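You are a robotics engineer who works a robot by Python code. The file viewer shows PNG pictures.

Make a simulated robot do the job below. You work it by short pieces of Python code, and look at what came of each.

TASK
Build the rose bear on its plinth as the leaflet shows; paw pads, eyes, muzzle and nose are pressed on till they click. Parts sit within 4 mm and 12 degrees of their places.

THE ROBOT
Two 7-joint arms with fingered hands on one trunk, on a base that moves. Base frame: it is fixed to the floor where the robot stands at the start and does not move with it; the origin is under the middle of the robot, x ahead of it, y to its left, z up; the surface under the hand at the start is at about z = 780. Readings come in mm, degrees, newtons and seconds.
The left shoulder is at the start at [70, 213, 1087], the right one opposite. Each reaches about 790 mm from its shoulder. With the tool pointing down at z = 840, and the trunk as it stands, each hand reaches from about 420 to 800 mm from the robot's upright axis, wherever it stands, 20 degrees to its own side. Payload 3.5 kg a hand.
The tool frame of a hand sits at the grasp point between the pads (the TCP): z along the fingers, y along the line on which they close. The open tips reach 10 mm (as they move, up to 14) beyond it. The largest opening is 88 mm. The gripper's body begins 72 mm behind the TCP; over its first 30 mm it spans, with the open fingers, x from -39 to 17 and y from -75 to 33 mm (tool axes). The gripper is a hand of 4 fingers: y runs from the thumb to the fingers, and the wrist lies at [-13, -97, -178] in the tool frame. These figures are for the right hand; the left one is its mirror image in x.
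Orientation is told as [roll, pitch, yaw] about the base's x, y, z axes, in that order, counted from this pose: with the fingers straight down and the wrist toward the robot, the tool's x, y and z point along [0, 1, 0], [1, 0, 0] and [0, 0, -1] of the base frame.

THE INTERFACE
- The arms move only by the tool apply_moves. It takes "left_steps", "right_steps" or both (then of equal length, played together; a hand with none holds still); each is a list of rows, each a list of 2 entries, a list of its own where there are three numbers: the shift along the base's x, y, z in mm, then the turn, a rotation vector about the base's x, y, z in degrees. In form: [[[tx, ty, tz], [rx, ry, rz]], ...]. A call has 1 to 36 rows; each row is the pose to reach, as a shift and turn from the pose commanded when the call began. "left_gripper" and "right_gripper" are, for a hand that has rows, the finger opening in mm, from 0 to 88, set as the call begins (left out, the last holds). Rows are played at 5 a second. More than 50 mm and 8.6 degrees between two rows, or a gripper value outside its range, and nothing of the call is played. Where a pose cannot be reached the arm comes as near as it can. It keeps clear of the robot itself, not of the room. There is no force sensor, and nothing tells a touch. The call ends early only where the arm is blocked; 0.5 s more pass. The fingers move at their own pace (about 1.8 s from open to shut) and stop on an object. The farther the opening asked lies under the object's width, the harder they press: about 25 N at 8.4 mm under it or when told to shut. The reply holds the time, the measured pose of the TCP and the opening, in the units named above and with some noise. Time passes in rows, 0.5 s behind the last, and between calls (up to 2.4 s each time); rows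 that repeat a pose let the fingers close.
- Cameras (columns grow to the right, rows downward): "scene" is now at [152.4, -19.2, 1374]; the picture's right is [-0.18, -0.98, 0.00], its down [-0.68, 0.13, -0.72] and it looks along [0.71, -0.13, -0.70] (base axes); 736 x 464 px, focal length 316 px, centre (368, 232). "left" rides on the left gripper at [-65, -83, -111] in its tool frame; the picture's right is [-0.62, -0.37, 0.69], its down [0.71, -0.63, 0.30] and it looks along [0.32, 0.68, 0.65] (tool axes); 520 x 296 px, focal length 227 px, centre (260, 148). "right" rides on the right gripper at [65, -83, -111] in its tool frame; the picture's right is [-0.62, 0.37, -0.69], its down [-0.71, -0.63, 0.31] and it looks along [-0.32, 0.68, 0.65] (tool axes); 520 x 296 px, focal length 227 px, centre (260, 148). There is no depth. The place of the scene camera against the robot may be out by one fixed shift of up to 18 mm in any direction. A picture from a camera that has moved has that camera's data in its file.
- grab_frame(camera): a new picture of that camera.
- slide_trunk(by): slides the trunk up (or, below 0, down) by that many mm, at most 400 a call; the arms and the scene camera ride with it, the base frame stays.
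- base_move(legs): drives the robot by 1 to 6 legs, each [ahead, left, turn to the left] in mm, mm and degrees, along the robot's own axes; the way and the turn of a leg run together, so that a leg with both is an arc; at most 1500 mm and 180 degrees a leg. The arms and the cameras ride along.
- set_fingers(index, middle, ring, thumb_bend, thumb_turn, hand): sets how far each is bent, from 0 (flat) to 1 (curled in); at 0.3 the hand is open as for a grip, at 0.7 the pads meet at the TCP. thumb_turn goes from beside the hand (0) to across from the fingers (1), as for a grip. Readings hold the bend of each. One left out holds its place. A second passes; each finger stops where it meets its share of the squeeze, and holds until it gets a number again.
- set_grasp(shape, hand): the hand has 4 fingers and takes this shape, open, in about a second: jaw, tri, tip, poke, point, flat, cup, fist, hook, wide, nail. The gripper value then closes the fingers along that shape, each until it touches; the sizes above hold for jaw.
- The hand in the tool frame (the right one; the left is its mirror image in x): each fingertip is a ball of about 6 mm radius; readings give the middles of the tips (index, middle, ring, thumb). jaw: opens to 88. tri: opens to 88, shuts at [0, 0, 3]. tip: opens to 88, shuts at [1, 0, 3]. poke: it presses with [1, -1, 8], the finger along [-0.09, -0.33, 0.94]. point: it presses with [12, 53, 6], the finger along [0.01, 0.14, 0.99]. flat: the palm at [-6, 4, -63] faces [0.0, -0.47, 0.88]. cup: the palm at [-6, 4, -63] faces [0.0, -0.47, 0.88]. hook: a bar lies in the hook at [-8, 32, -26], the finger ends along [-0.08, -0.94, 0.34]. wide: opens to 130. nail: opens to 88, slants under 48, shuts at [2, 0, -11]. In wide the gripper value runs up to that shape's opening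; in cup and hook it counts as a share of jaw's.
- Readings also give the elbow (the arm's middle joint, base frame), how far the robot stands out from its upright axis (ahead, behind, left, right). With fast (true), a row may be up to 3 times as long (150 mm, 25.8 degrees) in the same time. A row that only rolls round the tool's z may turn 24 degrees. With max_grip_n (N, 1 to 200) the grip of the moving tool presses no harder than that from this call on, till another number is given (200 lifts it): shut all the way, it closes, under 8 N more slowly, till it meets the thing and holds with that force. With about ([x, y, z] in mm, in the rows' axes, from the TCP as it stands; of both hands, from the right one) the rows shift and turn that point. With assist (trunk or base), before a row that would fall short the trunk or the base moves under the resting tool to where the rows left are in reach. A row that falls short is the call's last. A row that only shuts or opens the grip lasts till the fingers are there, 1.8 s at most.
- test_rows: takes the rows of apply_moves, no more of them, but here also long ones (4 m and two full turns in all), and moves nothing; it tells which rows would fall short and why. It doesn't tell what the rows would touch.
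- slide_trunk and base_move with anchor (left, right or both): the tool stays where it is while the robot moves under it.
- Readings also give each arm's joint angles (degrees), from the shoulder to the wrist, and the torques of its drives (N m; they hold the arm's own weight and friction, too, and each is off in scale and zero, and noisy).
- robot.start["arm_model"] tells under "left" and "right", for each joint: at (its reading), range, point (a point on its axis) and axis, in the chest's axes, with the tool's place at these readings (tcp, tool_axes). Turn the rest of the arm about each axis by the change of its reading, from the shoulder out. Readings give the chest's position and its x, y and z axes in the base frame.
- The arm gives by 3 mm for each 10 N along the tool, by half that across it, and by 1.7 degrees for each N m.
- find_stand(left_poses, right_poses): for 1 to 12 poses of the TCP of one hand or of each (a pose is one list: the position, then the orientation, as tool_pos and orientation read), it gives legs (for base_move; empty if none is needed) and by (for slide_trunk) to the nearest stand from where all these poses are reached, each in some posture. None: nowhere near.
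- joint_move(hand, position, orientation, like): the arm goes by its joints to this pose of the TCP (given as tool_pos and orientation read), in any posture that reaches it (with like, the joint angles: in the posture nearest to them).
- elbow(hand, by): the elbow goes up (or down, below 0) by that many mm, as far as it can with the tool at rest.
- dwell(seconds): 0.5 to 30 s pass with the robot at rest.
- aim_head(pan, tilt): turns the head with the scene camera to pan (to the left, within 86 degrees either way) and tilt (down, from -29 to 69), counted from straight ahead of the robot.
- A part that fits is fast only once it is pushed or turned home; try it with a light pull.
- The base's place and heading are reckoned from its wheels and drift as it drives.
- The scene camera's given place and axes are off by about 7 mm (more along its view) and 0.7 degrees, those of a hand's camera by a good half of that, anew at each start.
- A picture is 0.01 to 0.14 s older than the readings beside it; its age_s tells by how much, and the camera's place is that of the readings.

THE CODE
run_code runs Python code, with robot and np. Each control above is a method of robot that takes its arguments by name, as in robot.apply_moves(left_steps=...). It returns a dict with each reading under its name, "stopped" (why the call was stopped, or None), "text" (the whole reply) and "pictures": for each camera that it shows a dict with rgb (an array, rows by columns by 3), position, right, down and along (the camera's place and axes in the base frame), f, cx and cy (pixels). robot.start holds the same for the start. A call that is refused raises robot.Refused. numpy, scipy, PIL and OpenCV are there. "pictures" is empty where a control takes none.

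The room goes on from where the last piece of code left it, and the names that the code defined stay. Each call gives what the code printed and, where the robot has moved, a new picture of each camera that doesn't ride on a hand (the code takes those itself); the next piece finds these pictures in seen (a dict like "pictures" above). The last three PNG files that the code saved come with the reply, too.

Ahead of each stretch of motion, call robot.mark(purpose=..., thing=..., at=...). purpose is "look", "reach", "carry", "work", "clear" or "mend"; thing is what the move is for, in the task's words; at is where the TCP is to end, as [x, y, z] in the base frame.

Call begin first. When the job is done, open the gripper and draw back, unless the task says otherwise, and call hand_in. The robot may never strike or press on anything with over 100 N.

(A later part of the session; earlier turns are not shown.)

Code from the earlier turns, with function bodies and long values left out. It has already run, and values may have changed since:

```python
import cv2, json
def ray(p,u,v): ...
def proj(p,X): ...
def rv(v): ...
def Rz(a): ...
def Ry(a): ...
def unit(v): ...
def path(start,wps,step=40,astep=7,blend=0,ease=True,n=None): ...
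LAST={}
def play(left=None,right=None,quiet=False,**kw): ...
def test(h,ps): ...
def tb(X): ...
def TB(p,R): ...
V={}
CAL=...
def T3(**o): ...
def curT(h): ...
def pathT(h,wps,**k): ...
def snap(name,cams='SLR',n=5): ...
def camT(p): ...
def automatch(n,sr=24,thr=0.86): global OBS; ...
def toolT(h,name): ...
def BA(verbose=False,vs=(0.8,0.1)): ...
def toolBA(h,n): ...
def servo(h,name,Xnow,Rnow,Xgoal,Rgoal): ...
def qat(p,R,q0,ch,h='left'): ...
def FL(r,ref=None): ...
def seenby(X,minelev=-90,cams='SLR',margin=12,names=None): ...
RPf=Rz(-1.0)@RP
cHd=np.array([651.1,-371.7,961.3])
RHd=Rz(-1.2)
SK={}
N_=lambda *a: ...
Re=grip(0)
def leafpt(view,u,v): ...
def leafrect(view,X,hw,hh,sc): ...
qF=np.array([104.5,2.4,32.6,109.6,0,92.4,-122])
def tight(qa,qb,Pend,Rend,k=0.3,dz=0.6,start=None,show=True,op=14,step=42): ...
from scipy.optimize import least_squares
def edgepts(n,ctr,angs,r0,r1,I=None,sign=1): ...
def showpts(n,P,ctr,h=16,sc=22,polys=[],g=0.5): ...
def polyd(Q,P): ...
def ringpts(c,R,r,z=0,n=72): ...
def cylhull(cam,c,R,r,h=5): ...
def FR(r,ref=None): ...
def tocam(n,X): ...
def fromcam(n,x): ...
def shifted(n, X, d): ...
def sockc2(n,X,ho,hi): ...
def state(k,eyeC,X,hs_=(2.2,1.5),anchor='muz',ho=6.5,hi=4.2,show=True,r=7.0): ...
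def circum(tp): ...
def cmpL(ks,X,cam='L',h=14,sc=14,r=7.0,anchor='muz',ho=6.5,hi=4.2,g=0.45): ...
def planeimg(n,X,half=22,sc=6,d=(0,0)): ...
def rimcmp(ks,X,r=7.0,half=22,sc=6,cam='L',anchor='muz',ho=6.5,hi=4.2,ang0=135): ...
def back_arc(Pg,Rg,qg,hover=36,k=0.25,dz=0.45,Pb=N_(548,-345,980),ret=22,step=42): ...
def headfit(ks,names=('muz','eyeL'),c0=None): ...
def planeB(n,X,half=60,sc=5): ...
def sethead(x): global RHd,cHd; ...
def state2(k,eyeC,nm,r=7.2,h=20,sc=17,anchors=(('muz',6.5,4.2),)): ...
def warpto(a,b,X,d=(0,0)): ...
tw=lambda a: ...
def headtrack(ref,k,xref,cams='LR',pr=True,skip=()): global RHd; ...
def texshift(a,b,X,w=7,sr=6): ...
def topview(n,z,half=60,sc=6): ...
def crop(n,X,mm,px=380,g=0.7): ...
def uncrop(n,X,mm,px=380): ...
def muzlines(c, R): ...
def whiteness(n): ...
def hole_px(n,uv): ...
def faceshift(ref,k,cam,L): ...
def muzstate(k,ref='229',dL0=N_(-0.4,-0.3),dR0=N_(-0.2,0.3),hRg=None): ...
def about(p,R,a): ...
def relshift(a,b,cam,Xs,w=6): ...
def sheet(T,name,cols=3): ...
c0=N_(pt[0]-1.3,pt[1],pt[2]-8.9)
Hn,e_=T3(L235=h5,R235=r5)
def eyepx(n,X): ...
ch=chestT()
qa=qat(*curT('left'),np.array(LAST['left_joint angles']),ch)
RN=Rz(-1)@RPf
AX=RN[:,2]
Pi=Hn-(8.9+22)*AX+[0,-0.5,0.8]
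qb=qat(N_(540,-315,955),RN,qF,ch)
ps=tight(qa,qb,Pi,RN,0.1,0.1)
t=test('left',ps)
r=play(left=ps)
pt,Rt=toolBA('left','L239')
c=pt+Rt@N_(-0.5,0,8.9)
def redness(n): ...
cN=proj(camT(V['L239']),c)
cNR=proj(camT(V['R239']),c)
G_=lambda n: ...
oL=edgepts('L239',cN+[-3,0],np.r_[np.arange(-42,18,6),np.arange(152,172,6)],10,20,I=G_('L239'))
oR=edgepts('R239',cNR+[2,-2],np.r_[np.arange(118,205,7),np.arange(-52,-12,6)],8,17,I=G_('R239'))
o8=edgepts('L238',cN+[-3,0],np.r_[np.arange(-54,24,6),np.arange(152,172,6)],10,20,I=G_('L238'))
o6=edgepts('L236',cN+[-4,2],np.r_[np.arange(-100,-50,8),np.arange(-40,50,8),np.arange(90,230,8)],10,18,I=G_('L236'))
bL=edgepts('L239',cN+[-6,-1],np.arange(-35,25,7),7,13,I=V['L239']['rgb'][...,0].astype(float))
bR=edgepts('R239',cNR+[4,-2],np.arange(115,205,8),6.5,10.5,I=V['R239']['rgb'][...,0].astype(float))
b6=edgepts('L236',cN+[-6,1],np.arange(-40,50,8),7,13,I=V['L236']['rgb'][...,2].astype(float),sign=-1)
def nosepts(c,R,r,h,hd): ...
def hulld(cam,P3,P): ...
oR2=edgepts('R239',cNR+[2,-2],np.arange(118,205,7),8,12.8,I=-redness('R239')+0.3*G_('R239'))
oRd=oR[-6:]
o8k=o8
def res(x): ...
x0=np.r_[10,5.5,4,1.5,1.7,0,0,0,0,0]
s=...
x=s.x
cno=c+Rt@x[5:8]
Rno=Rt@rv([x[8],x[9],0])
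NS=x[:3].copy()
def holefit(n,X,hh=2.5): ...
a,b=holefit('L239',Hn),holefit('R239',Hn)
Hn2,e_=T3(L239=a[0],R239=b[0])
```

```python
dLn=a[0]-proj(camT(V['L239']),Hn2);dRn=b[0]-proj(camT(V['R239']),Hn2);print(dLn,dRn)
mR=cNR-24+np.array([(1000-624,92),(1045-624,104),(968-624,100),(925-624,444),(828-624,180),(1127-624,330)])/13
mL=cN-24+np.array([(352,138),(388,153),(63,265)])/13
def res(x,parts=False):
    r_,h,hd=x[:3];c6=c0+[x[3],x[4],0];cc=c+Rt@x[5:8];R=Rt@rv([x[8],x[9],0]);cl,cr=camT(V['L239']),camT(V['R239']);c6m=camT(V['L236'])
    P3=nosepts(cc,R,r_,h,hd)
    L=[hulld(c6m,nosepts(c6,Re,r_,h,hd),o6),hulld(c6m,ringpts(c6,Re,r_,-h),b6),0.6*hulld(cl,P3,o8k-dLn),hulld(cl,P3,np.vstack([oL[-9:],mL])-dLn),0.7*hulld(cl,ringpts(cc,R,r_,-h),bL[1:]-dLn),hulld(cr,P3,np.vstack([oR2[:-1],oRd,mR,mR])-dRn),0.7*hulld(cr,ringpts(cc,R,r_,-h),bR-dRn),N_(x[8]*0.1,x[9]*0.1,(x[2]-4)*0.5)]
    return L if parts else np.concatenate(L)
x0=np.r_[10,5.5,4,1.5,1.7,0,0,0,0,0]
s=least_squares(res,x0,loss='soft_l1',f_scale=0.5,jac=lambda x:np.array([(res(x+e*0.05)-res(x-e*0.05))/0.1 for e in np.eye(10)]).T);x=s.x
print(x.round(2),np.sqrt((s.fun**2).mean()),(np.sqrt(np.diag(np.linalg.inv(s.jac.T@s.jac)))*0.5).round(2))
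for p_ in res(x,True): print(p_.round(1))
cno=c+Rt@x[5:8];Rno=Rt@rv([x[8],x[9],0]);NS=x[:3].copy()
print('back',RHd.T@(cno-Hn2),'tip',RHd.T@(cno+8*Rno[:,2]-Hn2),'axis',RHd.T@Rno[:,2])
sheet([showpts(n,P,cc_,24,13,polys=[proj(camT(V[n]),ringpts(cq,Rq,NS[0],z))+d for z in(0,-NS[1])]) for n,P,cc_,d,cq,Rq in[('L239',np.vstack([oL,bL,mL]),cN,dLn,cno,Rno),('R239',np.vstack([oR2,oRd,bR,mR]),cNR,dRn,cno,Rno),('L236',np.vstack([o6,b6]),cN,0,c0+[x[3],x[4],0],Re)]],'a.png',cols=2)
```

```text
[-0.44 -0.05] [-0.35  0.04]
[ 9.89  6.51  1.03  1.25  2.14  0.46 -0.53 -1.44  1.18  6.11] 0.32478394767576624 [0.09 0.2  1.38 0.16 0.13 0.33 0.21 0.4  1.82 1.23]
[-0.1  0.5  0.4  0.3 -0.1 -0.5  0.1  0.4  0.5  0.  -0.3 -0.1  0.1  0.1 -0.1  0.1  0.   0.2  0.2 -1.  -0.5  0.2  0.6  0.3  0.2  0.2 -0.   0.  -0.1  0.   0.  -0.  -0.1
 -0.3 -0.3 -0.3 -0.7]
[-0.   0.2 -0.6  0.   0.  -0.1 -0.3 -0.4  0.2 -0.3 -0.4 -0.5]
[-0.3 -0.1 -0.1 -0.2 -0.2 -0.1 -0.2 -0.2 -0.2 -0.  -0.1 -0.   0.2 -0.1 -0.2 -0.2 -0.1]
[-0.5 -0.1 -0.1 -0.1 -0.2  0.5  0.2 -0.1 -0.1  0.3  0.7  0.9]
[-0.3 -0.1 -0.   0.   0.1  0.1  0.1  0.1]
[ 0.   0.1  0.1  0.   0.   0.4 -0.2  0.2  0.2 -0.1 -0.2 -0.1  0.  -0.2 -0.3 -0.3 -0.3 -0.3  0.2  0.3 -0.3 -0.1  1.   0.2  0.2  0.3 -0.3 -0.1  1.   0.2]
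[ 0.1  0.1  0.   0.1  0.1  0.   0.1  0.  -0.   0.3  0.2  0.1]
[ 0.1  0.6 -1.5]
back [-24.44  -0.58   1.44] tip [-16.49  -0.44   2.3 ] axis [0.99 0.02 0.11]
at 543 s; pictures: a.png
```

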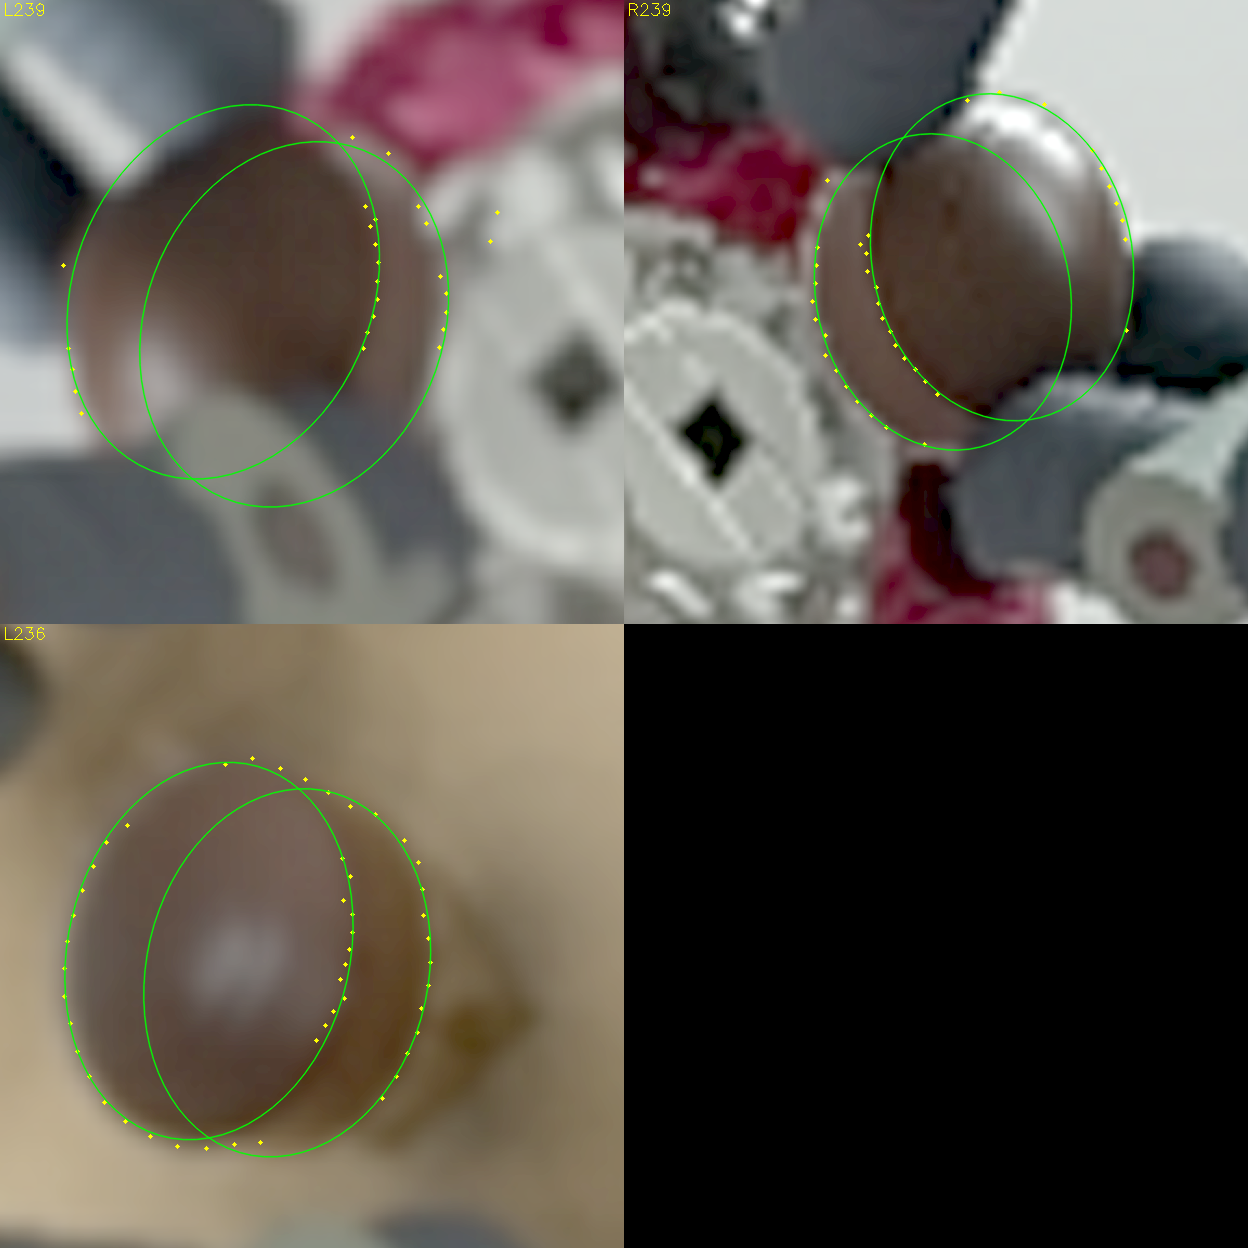

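```python
noseC=[tocam('L239',shifted('L239',X,dLn)) for X in (cno,cno+8*Rno[:,2])]
AX=RHd[:,0];D=RHd@Ry(5.2)@RHd.T@Rz(-0.8)
pn_,Rn_=servo('left','L239',cno,np.eye(3),Hn2-12.5*AX,D)
robot.mark(purpose='work',thing='nose',at=tb(Hn2-8*AX).round().tolist())
r=play(left=pathT('left',[(pn_,Rn_)],n=5),quiet=True);tqL0=np.array(r['left_joint torques']);print(r['left_fingertips'])
snap('240','LR',11)
MP=[(-55,-4,-22),(-52,2,-28),(-49,10,-28),(-49,-10,-28),(-47,0,-32)]
def nosestate(k,ref='239',show=True):
    Dd={}
    for c_,d0 in(('L',dLn),('R',dRn)):
        o=faceshift(ref,k,c_,MP);print(c_,[(a.round(1).tolist(),s) for _,a,s in o]);Dd[c_]=(np.median([a for _,a,_ in o],0) if o else 0)+d0
    E=[shifted('L'+k,fromcam('L'+k,x),-Dd['L']) for x in noseC];ax=unit(E[1]-E[0])
    print('back',(RHd.T@(E[0]-Hn2)).round(2),'tip',(RHd.T@(E[1]-Hn2)).round(2))
    R7=np.c_[unit(np.cross(Rno[:,1],ax)),Rno[:,1],ax];T=[]
    for c_ in 'LR':
        cam=camT(V[c_+k]);pl=[proj(cam,ringpts(E[0],R7,NS[0],z))+Dd[c_] for z in(0,-NS[1])]+[proj(cam,np.array([Hn2+RHd@N_(0,a*2.5,b*2.5) for a,b in((1,1),(-1,1),(-1,-1),(1,-1))]))+Dd[c_]]
        T.append(showpts(c_+k,[],proj(cam,Hn2-4*AX),26,13,polys=pl,g=0.6))
    if show: sheet(T,'a.png',cols=2)
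    return E
E=nosestate('240')
```

```text
[[-6.8, 12.3, 4.1], [8.2, 11.1, 3.0], [20.9, -2.9, -54.9], [-0.7, -14.9, 1.7]]
L [([-1.899999976158142, -0.8999999761581421], 0.92), ([-2.0, -0.800000011920929], 0.92), ([-4.800000190734863, -0.20000000298023224], 0.72)]
R [([0.10000000149011612, 0.0], 0.78)]
back [-9.92  0.26  0.04] tip [-1.88  0.34  0.13]
at 544 s; pictures: scene, a.png
```

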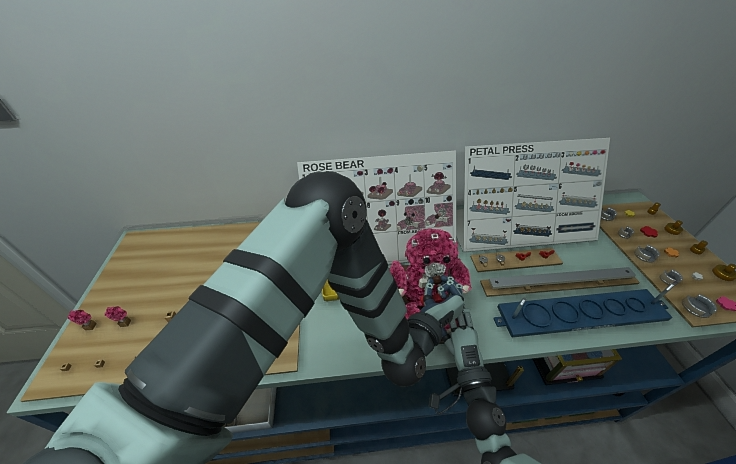

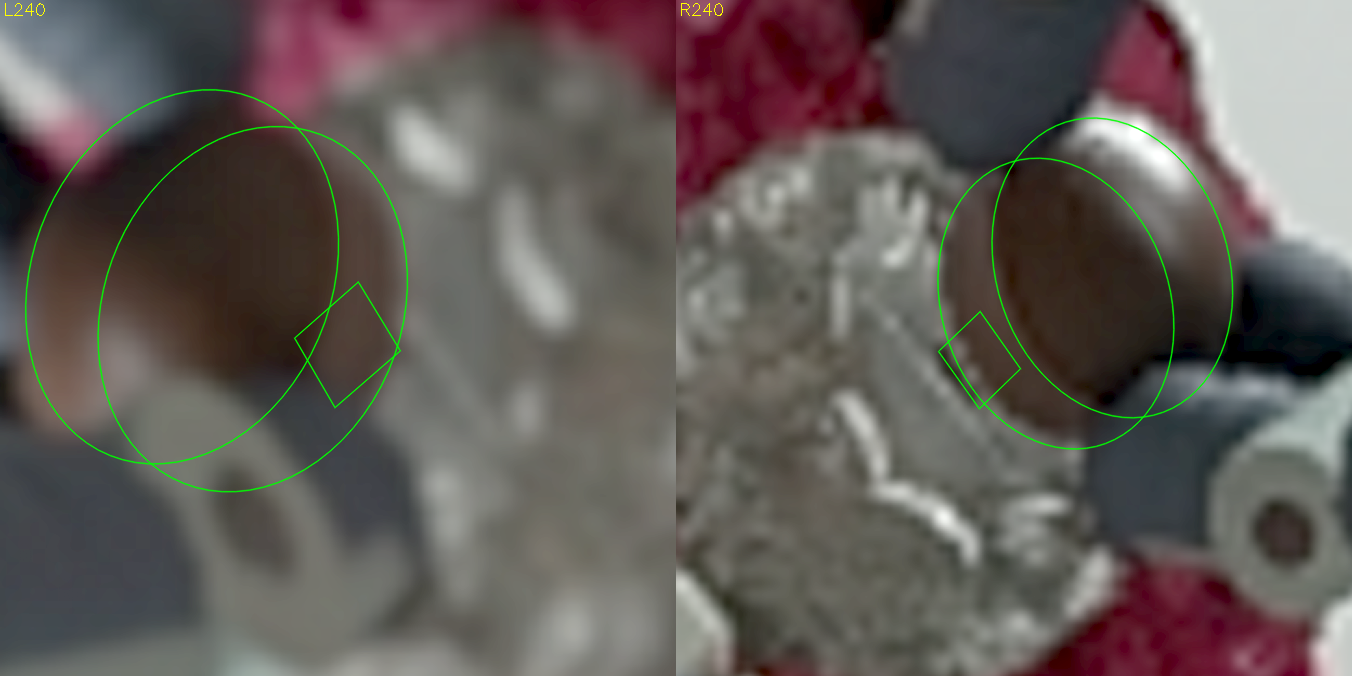

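```python
automatch('L240');automatch('R240');BA();print(CAL['view'].get('L240'),CAL['view'].get('R240'))
# 3D places of some muzzle and face features from the stereo pair 235, then track them
def feat(uvL,ref='235',d0=150):
    cl,cr=camT(V['L'+ref]),camT(V['R'+ref]);o,d=ray(cl,*uvL);best=None
    for t in np.arange(120,215,1.0):
        X=o+d*t
        if not(590<X[0]<635): continue
        A=warpto('L'+ref,'R'+ref,X);u,v=proj(cr,X).astype(int);w=5
        sc_=np.corrcoef(A[v-w:v+w+1,u-w:u+w+1].ravel(),V['R'+ref]['rgb'][v-w:v+w+1,u-w:u+w+1].ravel())[0,1]
        if best is None or sc_>best[0]: best=(sc_,X)
    return best
for c_ in 'LR':
    for o in faceshift('239','240',c_,[(-41,-21,16.6),(-41,21,16.6),(-55,0,-21),(-55,3,-22),(-53,4,-27),(-45,10,-31),(-28,35,2),(-27,36,-14),(-55,-6,-19)]): print(c_,o)
sheet([showpts(n,[proj(camT(V[n]),cHd+RHd@N_(*l)) for l in[(-55,0,-21),(-55,3,-22),(-53,4,-27),(-55,0,-14.4)]],proj(camT(V[n]),Hn2),26,13,g=0.6) for n in['L239','L240','R239','R240']],'a.png',cols=2)
```

```text
L240 13 12 shift px [-1.22 -0.82]
R240 16 14 shift px [-0.03  0.07]
[ 0.14  0.85 -0.39 -0.02  0.02  0.08] [-0.33  0.12 -0.12  0.04 -0.01 -0.01]
L ((-41, 21, 16.6), array([-0.07, -0.08], dtype=float32), 0.97)
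L ((-53, 4, -27), array([-1.03, -0.78], dtype=float32), 0.89)
L ((-45, 10, -31), array([-0.44,  0.97], dtype=float32), 0.87)
L ((-28, 35, 2), array([ 0.02, -0.56], dtype=float32), 0.94)
L ((-27, 36, -14), array([-0.14,  0.05], dtype=float32), 0.86)
R ((-45, 10, -31), array([ 0.16, -0.16], dtype=float32), 0.74)
R ((-28, 35, 2), array([0.25, 0.32], dtype=float32), 0.85)
at 544 s; pictures: a.png
```

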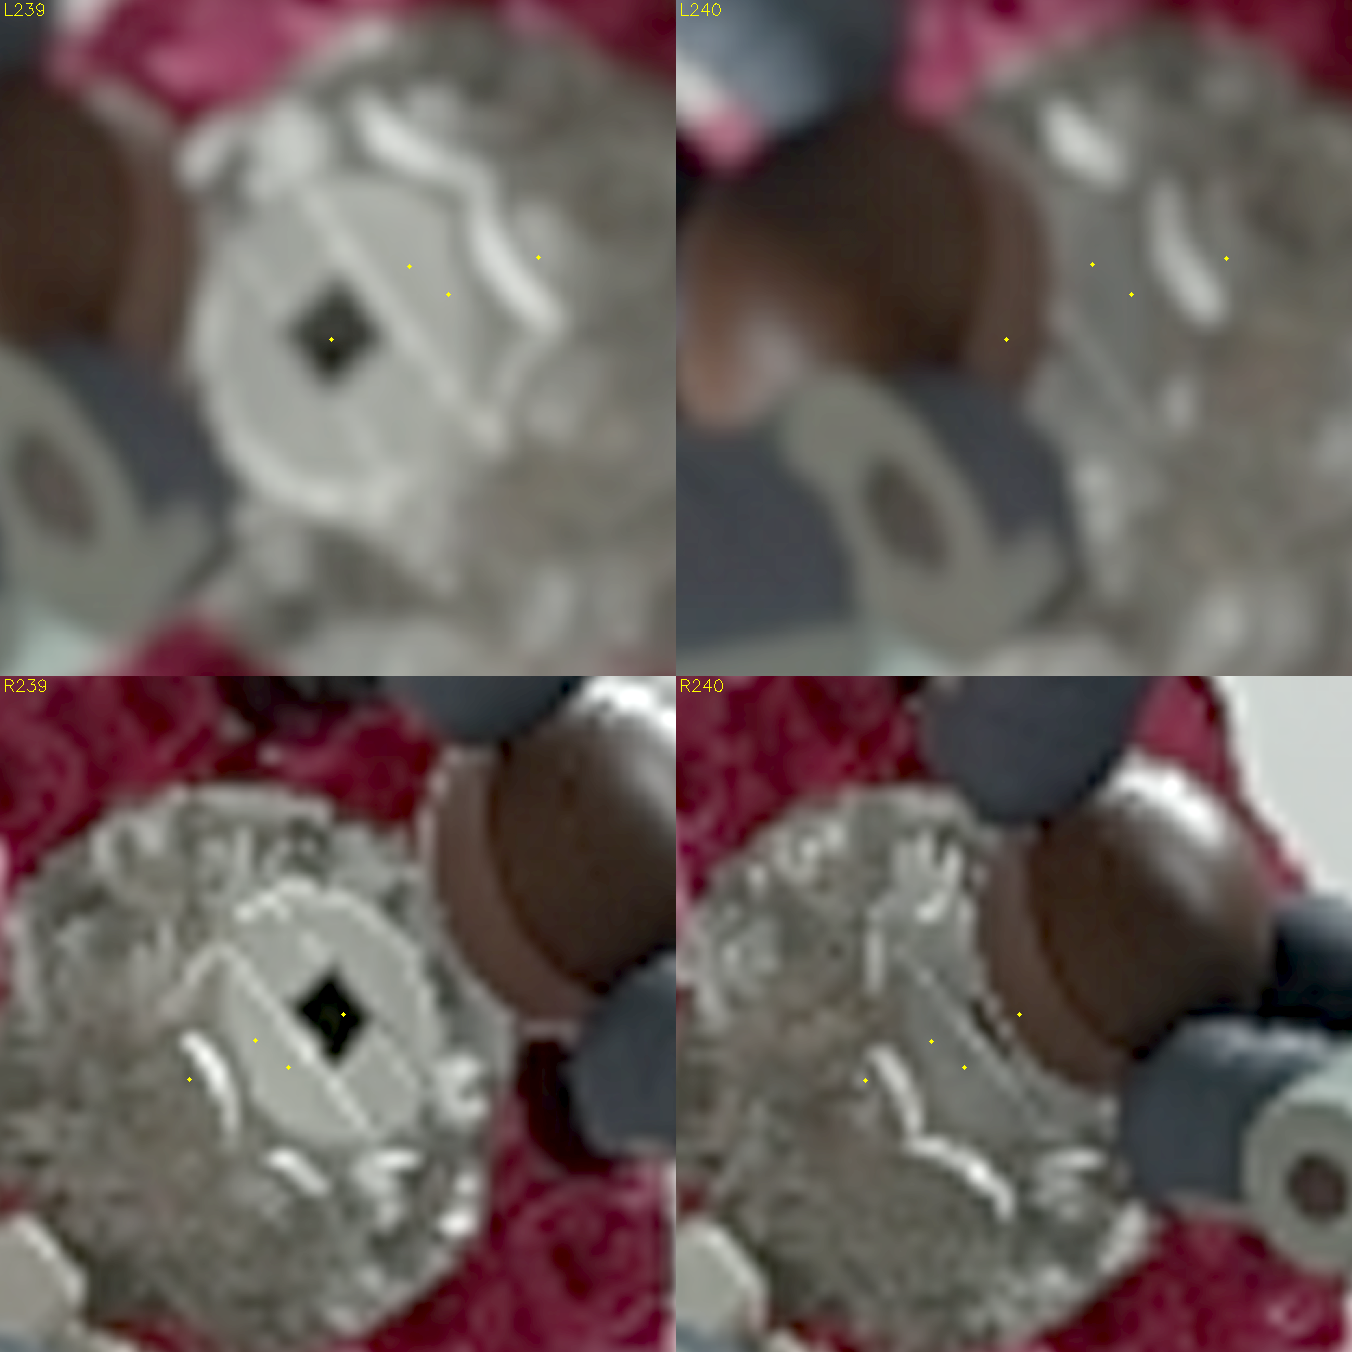

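```python
def nosefit(k,dl,dr,show=True):
    E=[shifted('L'+k,fromcam('L'+k,x),-dl) for x in noseC];ax=unit(E[1]-E[0]);R7=np.c_[unit(np.cross(Rno[:,1],ax)),Rno[:,1],ax]
    cr=camT(V['R'+k]);cl=camT(V['L'+k]);ctr=proj(cr,E[0])+dr
    b_=edgepts('R'+k,ctr+[4,-2],np.arange(125,205,8),6.5,11,I=V['R'+k]['rgb'][...,0].astype(float))
    o_=edgepts('R'+k,ctr+[2,-2],np.arange(118,190,7),8,12.8,I=-redness('R'+k)+0.3*G_('R'+k))
    pl=proj(cl,E[0])
    def res(x):
        cc=E[0]+x;return np.r_[0.7*hulld(cr,ringpts(cc,R7,NS[0],-NS[1]),b_-dr),hulld(cr,nosepts(cc,R7,*NS),o_-dr),(proj(cl,cc)-pl)*3,x*0.25]
    s=least_squares(res,np.zeros(3),loss='soft_l1',f_scale=0.5,jac=lambda x:np.array([(res(x+e*0.05)-res(x-e*0.05))/0.1 for e in np.eye(3)]).T)
    cc=E[0]+s.x;print('L only',(RHd.T@(E[0]-Hn2)).round(2),'both: back',(RHd.T@(cc-Hn2)).round(2),'tip',(RHd.T@(cc+8*ax-Hn2)).round(2),s.fun.round(1))
    if show: sheet([showpts(c_+k,P,proj(cm,Hn2-4*AX),26,13,polys=[proj(cm,ringpts(cc,R7,NS[0],z))+d for z in(0,-NS[1])],g=0.6) for c_,cm,P,d in(('L',cl,[],dl),('R',cr,np.vstack([b_,o_]),dr))],'a.png',cols=2)
    return cc
cc=nosefit('240',N_(-0.2,-0.2)+dLn,N_(0.2,0.1)+dRn)
```

```text
L only [-10.77   0.68   0.15] both: back [-11.38   1.08  -0.08] tip [-3.38  1.15  0.03] [ 0.2  0.2  0.1  0.1 -0.   0.1 -0.  -0.2  0.2  0.2 -0.   0.1 -0.2 -0.2 -0.4 -0.2 -0.2  0.   0.1 -0.   0.  -0.1  0.  -0.1  0.1 -0.1]
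at 544 s; pictures: a.png
```

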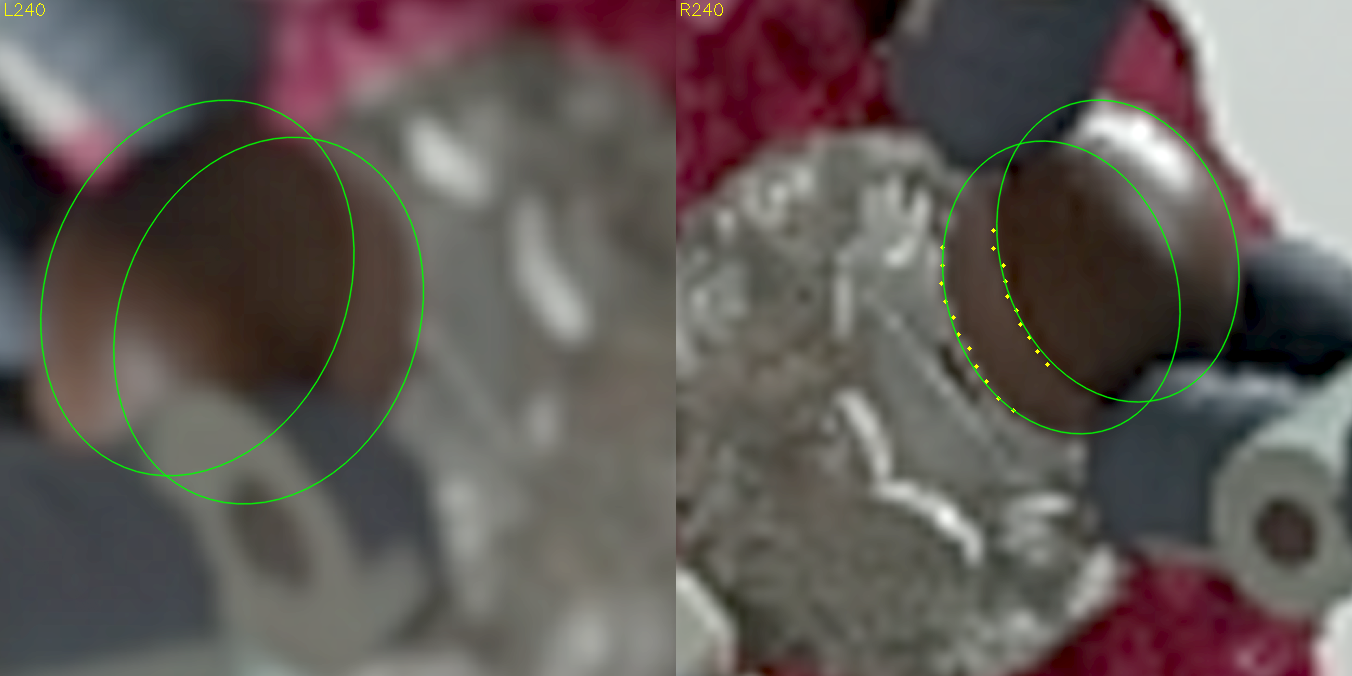

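```python
pc,Rc=curT('left');P1_=pc+[0,-1.15,0]
ps=pathT('left',[(P1_+1.0*AX,Rc)],n=2)+[TB(*q) for q in path((P1_+1.0*AX,Rc),[(P1_+7.8*AX,Rc)],n=4)]
r=play(left=ps,quiet=True);FL(r);print(r['left_fingertips'])
snap('241','LR',9)
def anch(k,ref='239'):
    automatch('L'+k);automatch('R'+k);BA();out=[]
    for c_,d0,Lp in(('L',dLn,[(-41,21,16.6),(-45,10,-31),(-28,35,2),(-27,36,-14)]),('R',dRn,[(-45,10,-31),(-28,35,2),(-27,36,-14),(-50,0,-30),(-30,-32,-8)])):
        o=faceshift(ref,k,c_,Lp);print(c_,[a.round(1).tolist() for _,a,s in o]);out.append((np.median([a for _,a,_ in o],0) if o else 0)+d0)
    return out
cc=nosefit('241',*anch('241'))
```

```text
F [ 1.4 -1.  -0.4]
[[-6.8, 12.3, 4.1], [6.8, 11.0, 2.6], [20.9, -2.9, -54.9], [-0.7, -14.9, 1.7]]
L241 13 11 shift px [-0.3  -0.27]
R241 16 14 shift px [0.02 0.06]
L [[-1.399999976158142, -0.4000000059604645], [-1.0, 0.8999999761581421], [-1.7000000476837158, -0.8999999761581421], [-1.7000000476837158, -0.6000000238418579]]
R [[1.0, 1.0], [1.0, 1.0]]
L only [-3.78 -0.18 -0.76] both: back [-4.47  0.17 -0.92] tip [ 3.53  0.25 -0.83] [ 0.1  0.1  0.1 -0.1 -0.  -0.2  0.1 -0.  -0.1 -0.2 -0.2 -0.1  0.2 -0.2  0.  -0.2 -0.2 -0.  -0.2 -0.3 -0.2 -0.5  0.  -0.2  0.1 -0. ]
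at 546 s; pictures: scene, a.png
```

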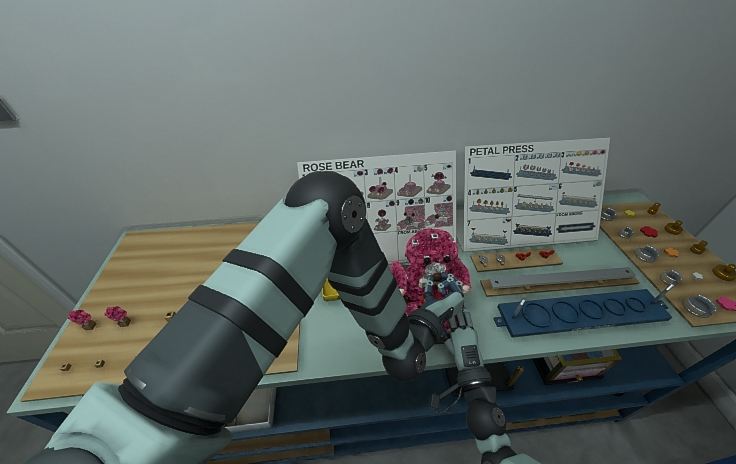

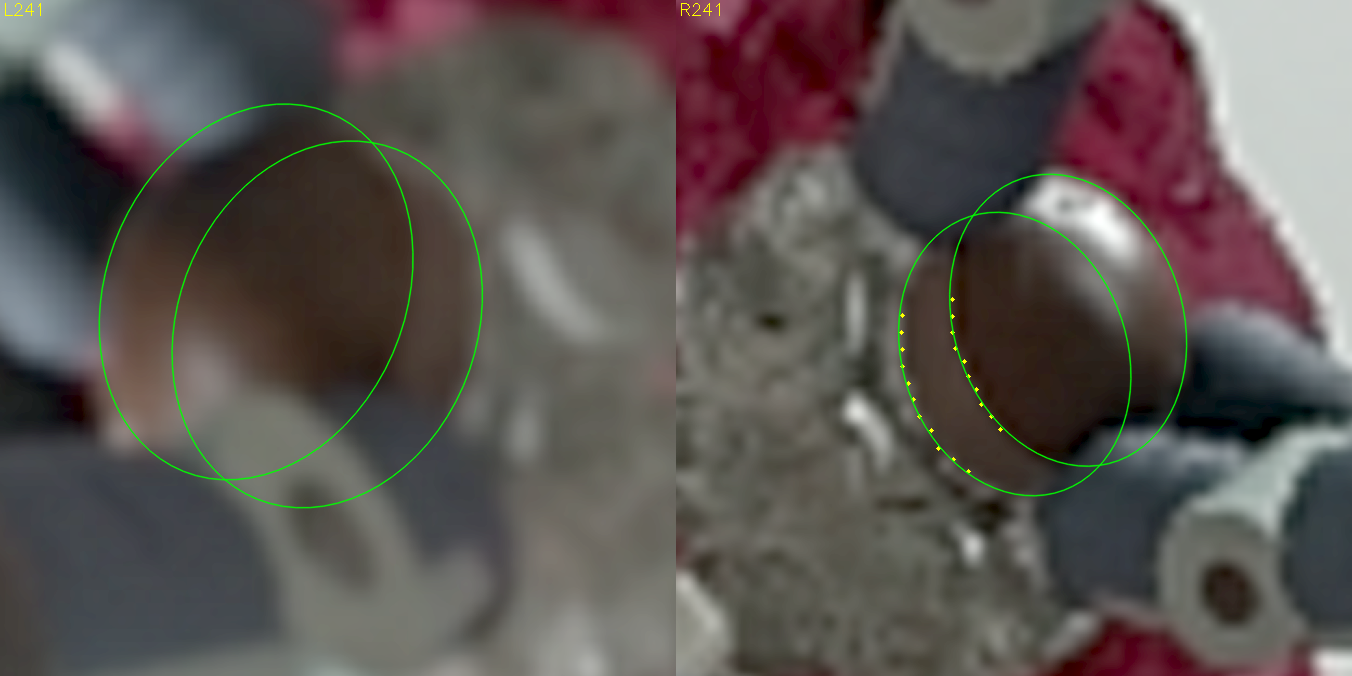

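```python
pc,Rc=curT('left');pF=pc+4.2*AX+[0,0.4,0.5];tqL0=np.array(LAST['left_joint torques'])
r=play(left=pathT('left',[(pF,Rc),(pF+11.5*AX,Rc)],n=8),quiet=True);FL(r);FR(r);print(r['left_fingertips'])
snap('242','LR',9)
cc=nosefit('242',*anch('242'))
```

```text
F [18.2 -1.2 -1.1]
   FR [ -4.4  -1.3 -21.9] [-0.41 -0.29  0.43 -0.31 -0.3  -0.03 -0.29]
[[-8.9, 9.9, 2.7], [8.1, 9.6, 0.9], [20.9, -2.9, -54.9], [-0.2, -16.3, 1.5]]
L242 12 11 shift px [0.35 0.27]
R242 16 14 shift px [-0.44 -0.28]
L [[-0.30000001192092896, 0.4000000059604645], [-0.10000000149011612, 1.2000000476837158], [-1.0, -0.30000001192092896], [-0.8999999761581421, 0.30000001192092896]]
R [[0.10000000149011612, 0.4000000059604645], [-0.10000000149011612, 0.800000011920929]]
L only [ 1.03 -2.14 -0.99] both: back [-2.1   0.   -2.25] tip [ 5.9  -0.01 -2.19] [-0.1  0.4  0.4  0.4  0.2  0.3  0.5  0.2  0.5  0.4 -0.5 -0.3 -0.5 -0.5 -0.3 -0.5  0.8  0.3 -0.  -0.2 -0.4  0.1  0.1 -0.8  0.6 -0.3]
at 548 s; pictures: scene, a.png
```

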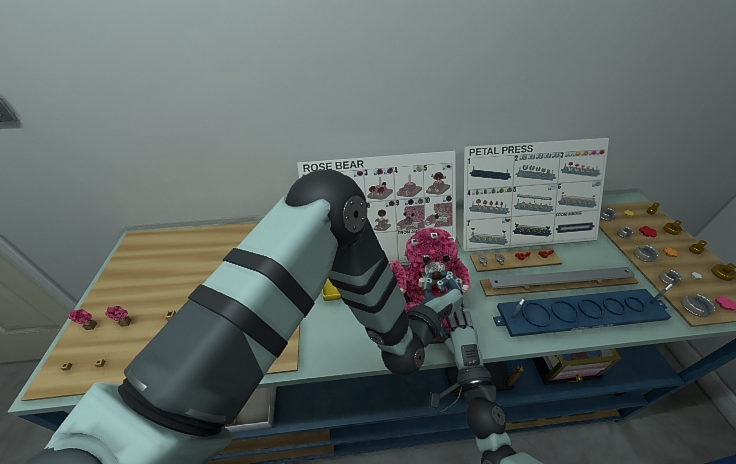

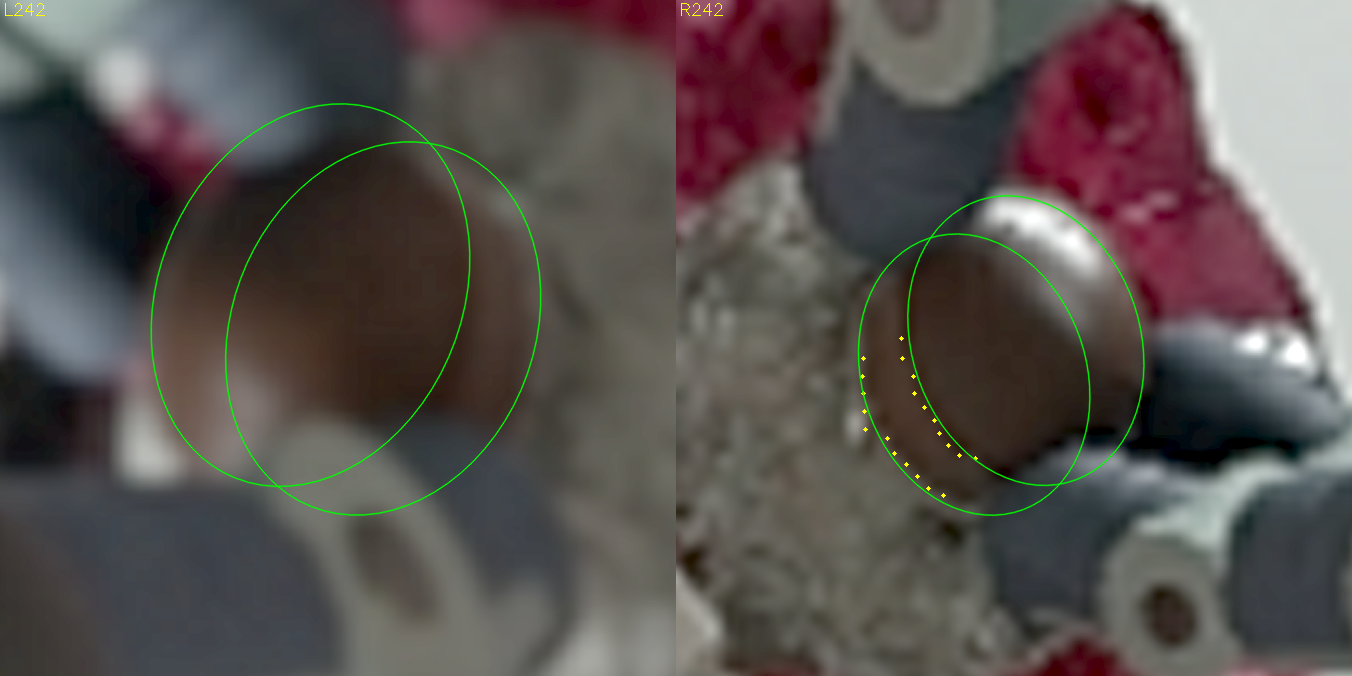

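```python
r=play(left=pathT('left',[(pF+2.0*AX,Rc)],n=4),quiet=True);FL(r);print(r['left_fingertips'],r['time_s'])
snap('243','LR',7);tqL0=np.array(r['left_joint torques'])
r=play(left=[TB(pF+1.95*AX,Rc)]*2+[TB(*q) for q in path((pF+2.0*AX,Rc),[(pF-2.2*AX,Rc)],n=5)],quiet=True,left_gripper=0,max_grip_n=3);FL(r);print(r['left_fingertips'],r['time_s'])
snap('244','LR',7)
sheet([showpts(c_+k,[],proj(camT(V[c_+k]),Hn2),30,9,g=0.6) for c_ in 'LR' for k in('242','243','244')],'a.png',cols=3)
Xs={'nose':Hn2-7*AX+[0,0,-4],'rose':SK['muz']-8*AX+[0,6,-16],'cheekL':cHd+RHd@N_(-28,35,2),'cheekL2':cHd+RHd@N_(-27,36,-14),'eyeL':SK['eyeL']-4*AX}
for c_ in 'LR': relshift('243','244',c_,Xs,w=8)
```

```text
F [ 5.1  1.4 -0.5]
[[-8.4, 11.4, 3.1], [8.6, 11.5, 3.3], [20.9, -2.9, -54.9], [0.0, -15.0, 3.9]] 549.0
   F [-5.7 -0.8 -0.4]
[[-6.6, 12.1, 4.0], [8.6, 11.5, 3.3], [20.7, -5.1, -52.0], [0.2, -15.8, 3.2]] 550.8
L nose (array([0.48, 0.5 ], dtype=float32), 0.97) | L rose (array([ 0.36, -0.22], dtype=float32), 0.72) | L cheekL (array([ 1.23, -0.59], dtype=float32), 0.94) | L cheekL2 (array([ 0.81, -0.34], dtype=float32), 0.85) | L eyeL (array([ 1.26, -0.28], dtype=float32), 0.96) | 
R nose (array([ 0.12, -1.65], dtype=float32), 0.94) | R rose (array([-0.45, -1.01], dtype=float32), 0.64) | R cheekL (array([-0.18, -1.73], dtype=float32), 0.83) | R cheekL2 (array([-0.42, -1.2 ], dtype=float32), 0.66) | R eyeL (array([ 0.07, -3.06], dtype=float32), 0.95) |
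at 551 s; pictures: scene, a.png
```

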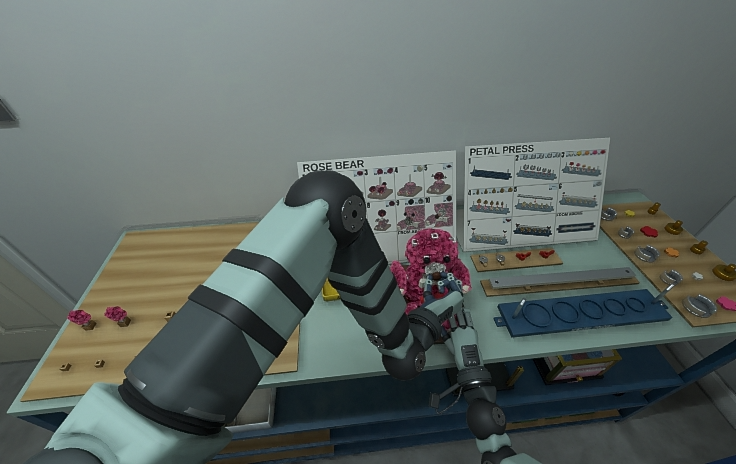

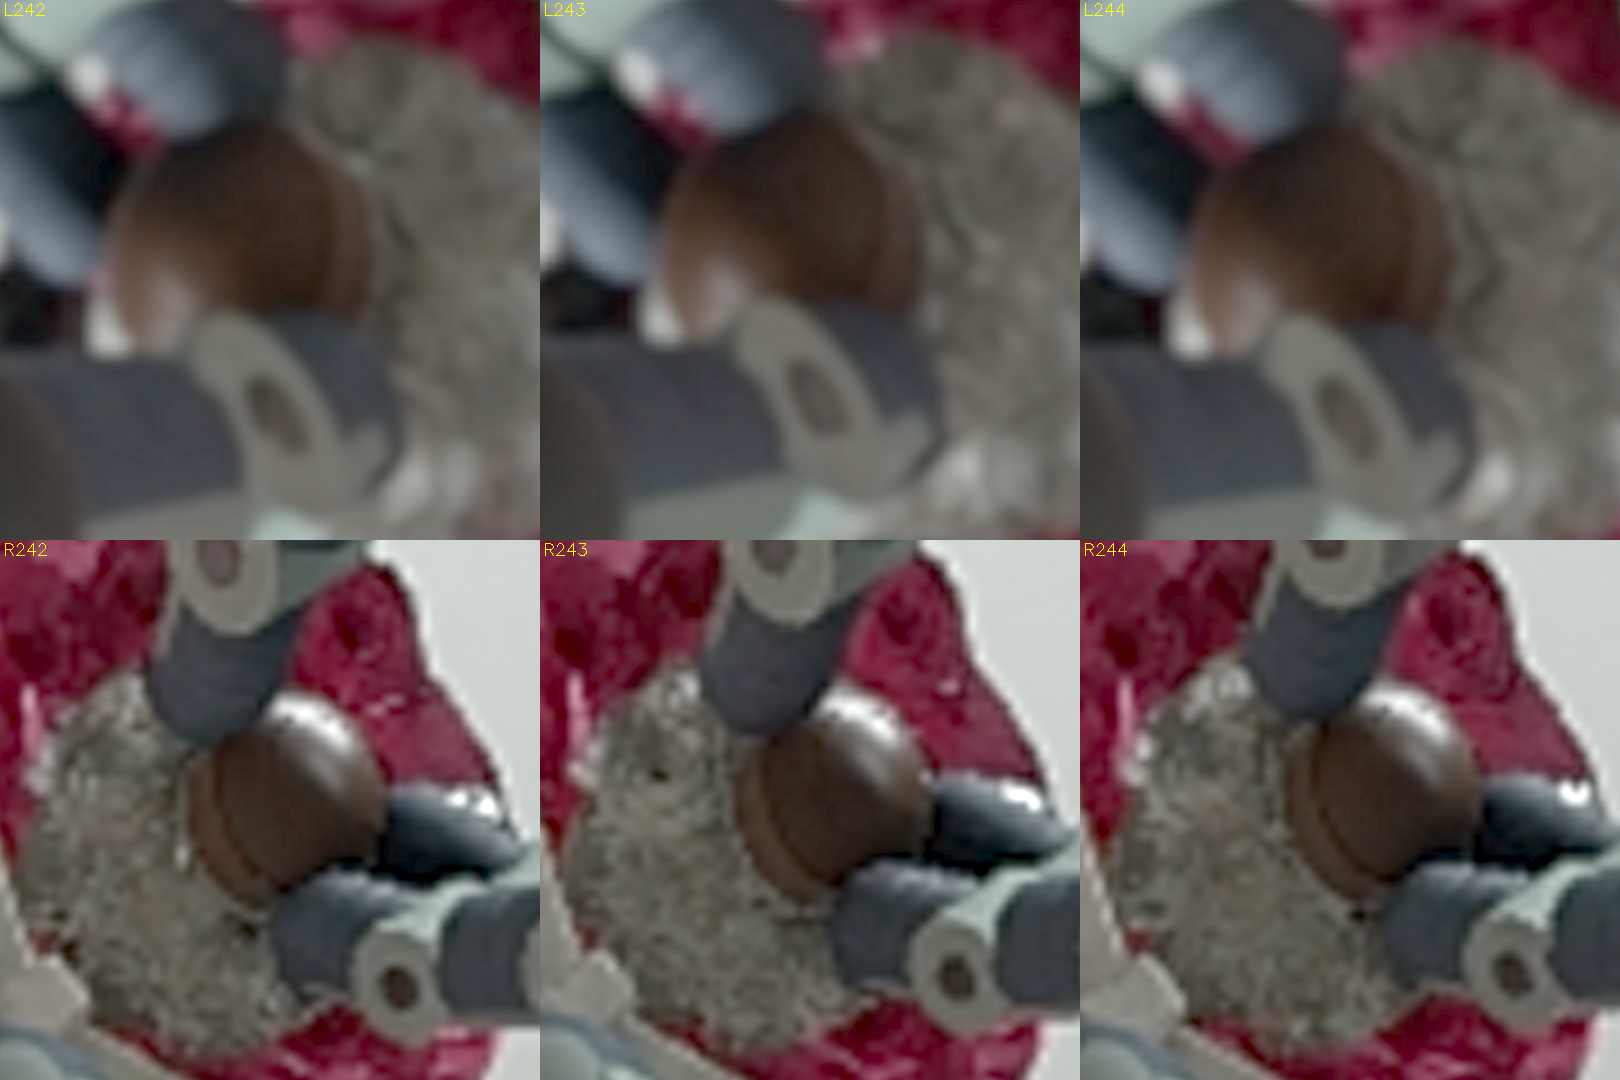

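```python
tqL0=np.array(LAST['left_joint torques'])
r=play(left=pathT('left',[(pF-4.8*AX,Rc)],n=3),quiet=True);FL(r);print(r['left_fingertips'],r['time_s'])
snap('245','LR',9)
sheet([showpts(c_+k,[],proj(camT(V[c_+k]),Hn2),30,9,g=0.6) for c_ in 'LR' for k in('243','244','245')],'a.png',cols=3)
for c_ in 'LR': relshift('244','245',c_,Xs,w=8)
```

```text
F [-2.5 -0.3  1.9]
[[-6.6, 12.1, 4.0], [7.9, 10.6, 4.2], [20.7, -5.1, -52.0], [0.2, -15.8, 3.2]] 551.5
L nose (array([0.44, 0.14], dtype=float32), 0.96) | L rose (array([ 0.1 , -0.25], dtype=float32), 0.84) | L cheekL (array([ 0.02, -0.13], dtype=float32), 0.98) | L cheekL2 (array([ 0.1, -0.2], dtype=float32), 0.92) | L eyeL (array([ 0.23, -0.42], dtype=float32), 0.96) | 
R nose (array([-0.1 , -0.09], dtype=float32), 0.96) | R rose (array([-0.07, -0.05], dtype=float32), 0.9) | R cheekL (array([-0.09,  0.06], dtype=float32), 0.9) | R cheekL2 (array([-0.13,  0.21], dtype=float32), 0.73) | R eyeL (array([ 0.03, -0.49], dtype=float32), 0.88) |
at 552 s; pictures: scene, a.png
```

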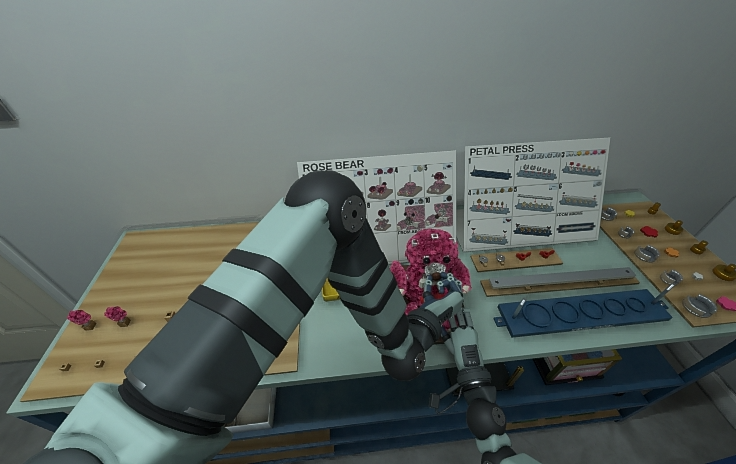

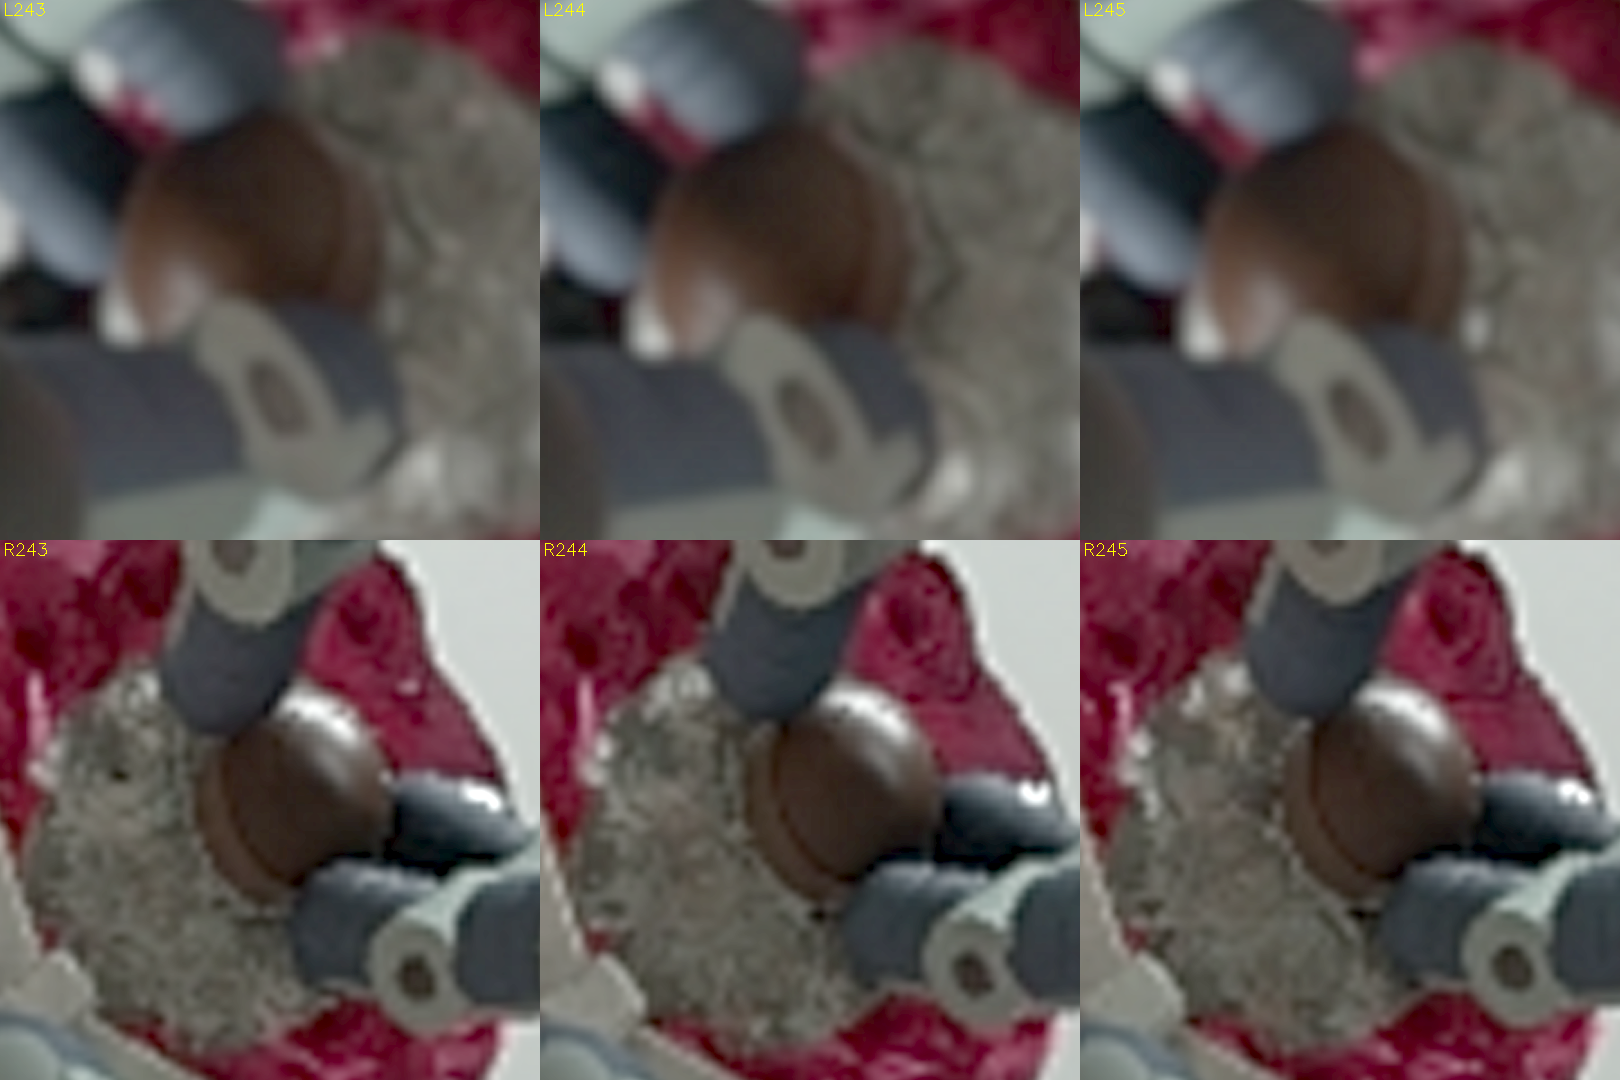

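```python
X=N_(649,139,815);L=seenby(X);print(L[:14]);sheet([crop(n[0],X,32) for n in L[:12]],'a.png',cols=4)
X=N_(648,359,830);L=seenby(X);print(L[:14]);sheet([crop(n[0],X,45) for n in L[:12]],'b.png',cols=4)
Xl=leafpt('S189',327,256);Xf=leafpt('S189',370,250)
L=seenby(Xl);print(L[:10]);L2=seenby(Xf);print(L2[:10])
sheet([leafrect(n[0],Xl+[0,-5,0],42,45,4.5) for n in L[:8]]+[leafrect(n[0],Xf,42,45,4.5) for n in L2[:8]],'c.png',cols=4)
```

```text
[('L190', 213, 31, -8), ('L191', 213, 30, -9), ('L226', 216, 30, 16), ('L227', 217, 31, 16), ('L192', 230, 37, -8), ('L193', 230, 37, -8), ('L228', 236, 36, 15), ('L189', 240, 39, -9), ('L236', 248, 26, 36), ('L237', 248, 26, 36), ('L18', 250, 25, -89), ('L19', 251, 25, -89), ('L238', 261, 31, 36), ('L148', 269, 39, -72)]
[('L89', 86, 60, -173), ('L18', 94, 86, -66), ('L19', 94, 86, -67), ('L17', 197, 89, 160), ('L170', 207, 26, 46), ('L171', 207, 26, 46), ('L82', 208, 27, -5), ('L84', 208, 26, -5), ('L85', 208, 26, -5), ('L81', 210, 27, -4), ('L39', 212, 26, 15), ('L40', 212, 25, 15), ('L80', 219, 31, -5), ('L169', 227, 36, 46)]
[('L156', 245, 26, -74), ('L155', 247, 26, -74), ('L154', 265, 33, -74), ('L157', 267, 37, -72), ('L32', 283, 19, -94), ('L31', 284, 19, -94), ('L30', 322, 33, -89), ('L179', 339, 20, -27), ('L180', 340, 20, -27), ('L181', 351, 25, -27)]
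[('L16', 297, 29, 23), ('L144', 297, 35, 20), ('L145', 321, 43, 11), ('L141', 327, 41, 21), ('L142', 327, 41, 21), ('L143', 336, 43, 20), ('L156', 354, 16, -79), ('R51', 356, 15, 36), ('L155', 356, 17, -79), ('R53', 358, 15, 35)]
at 552 s; pictures: a.png, b.png, c.png
```

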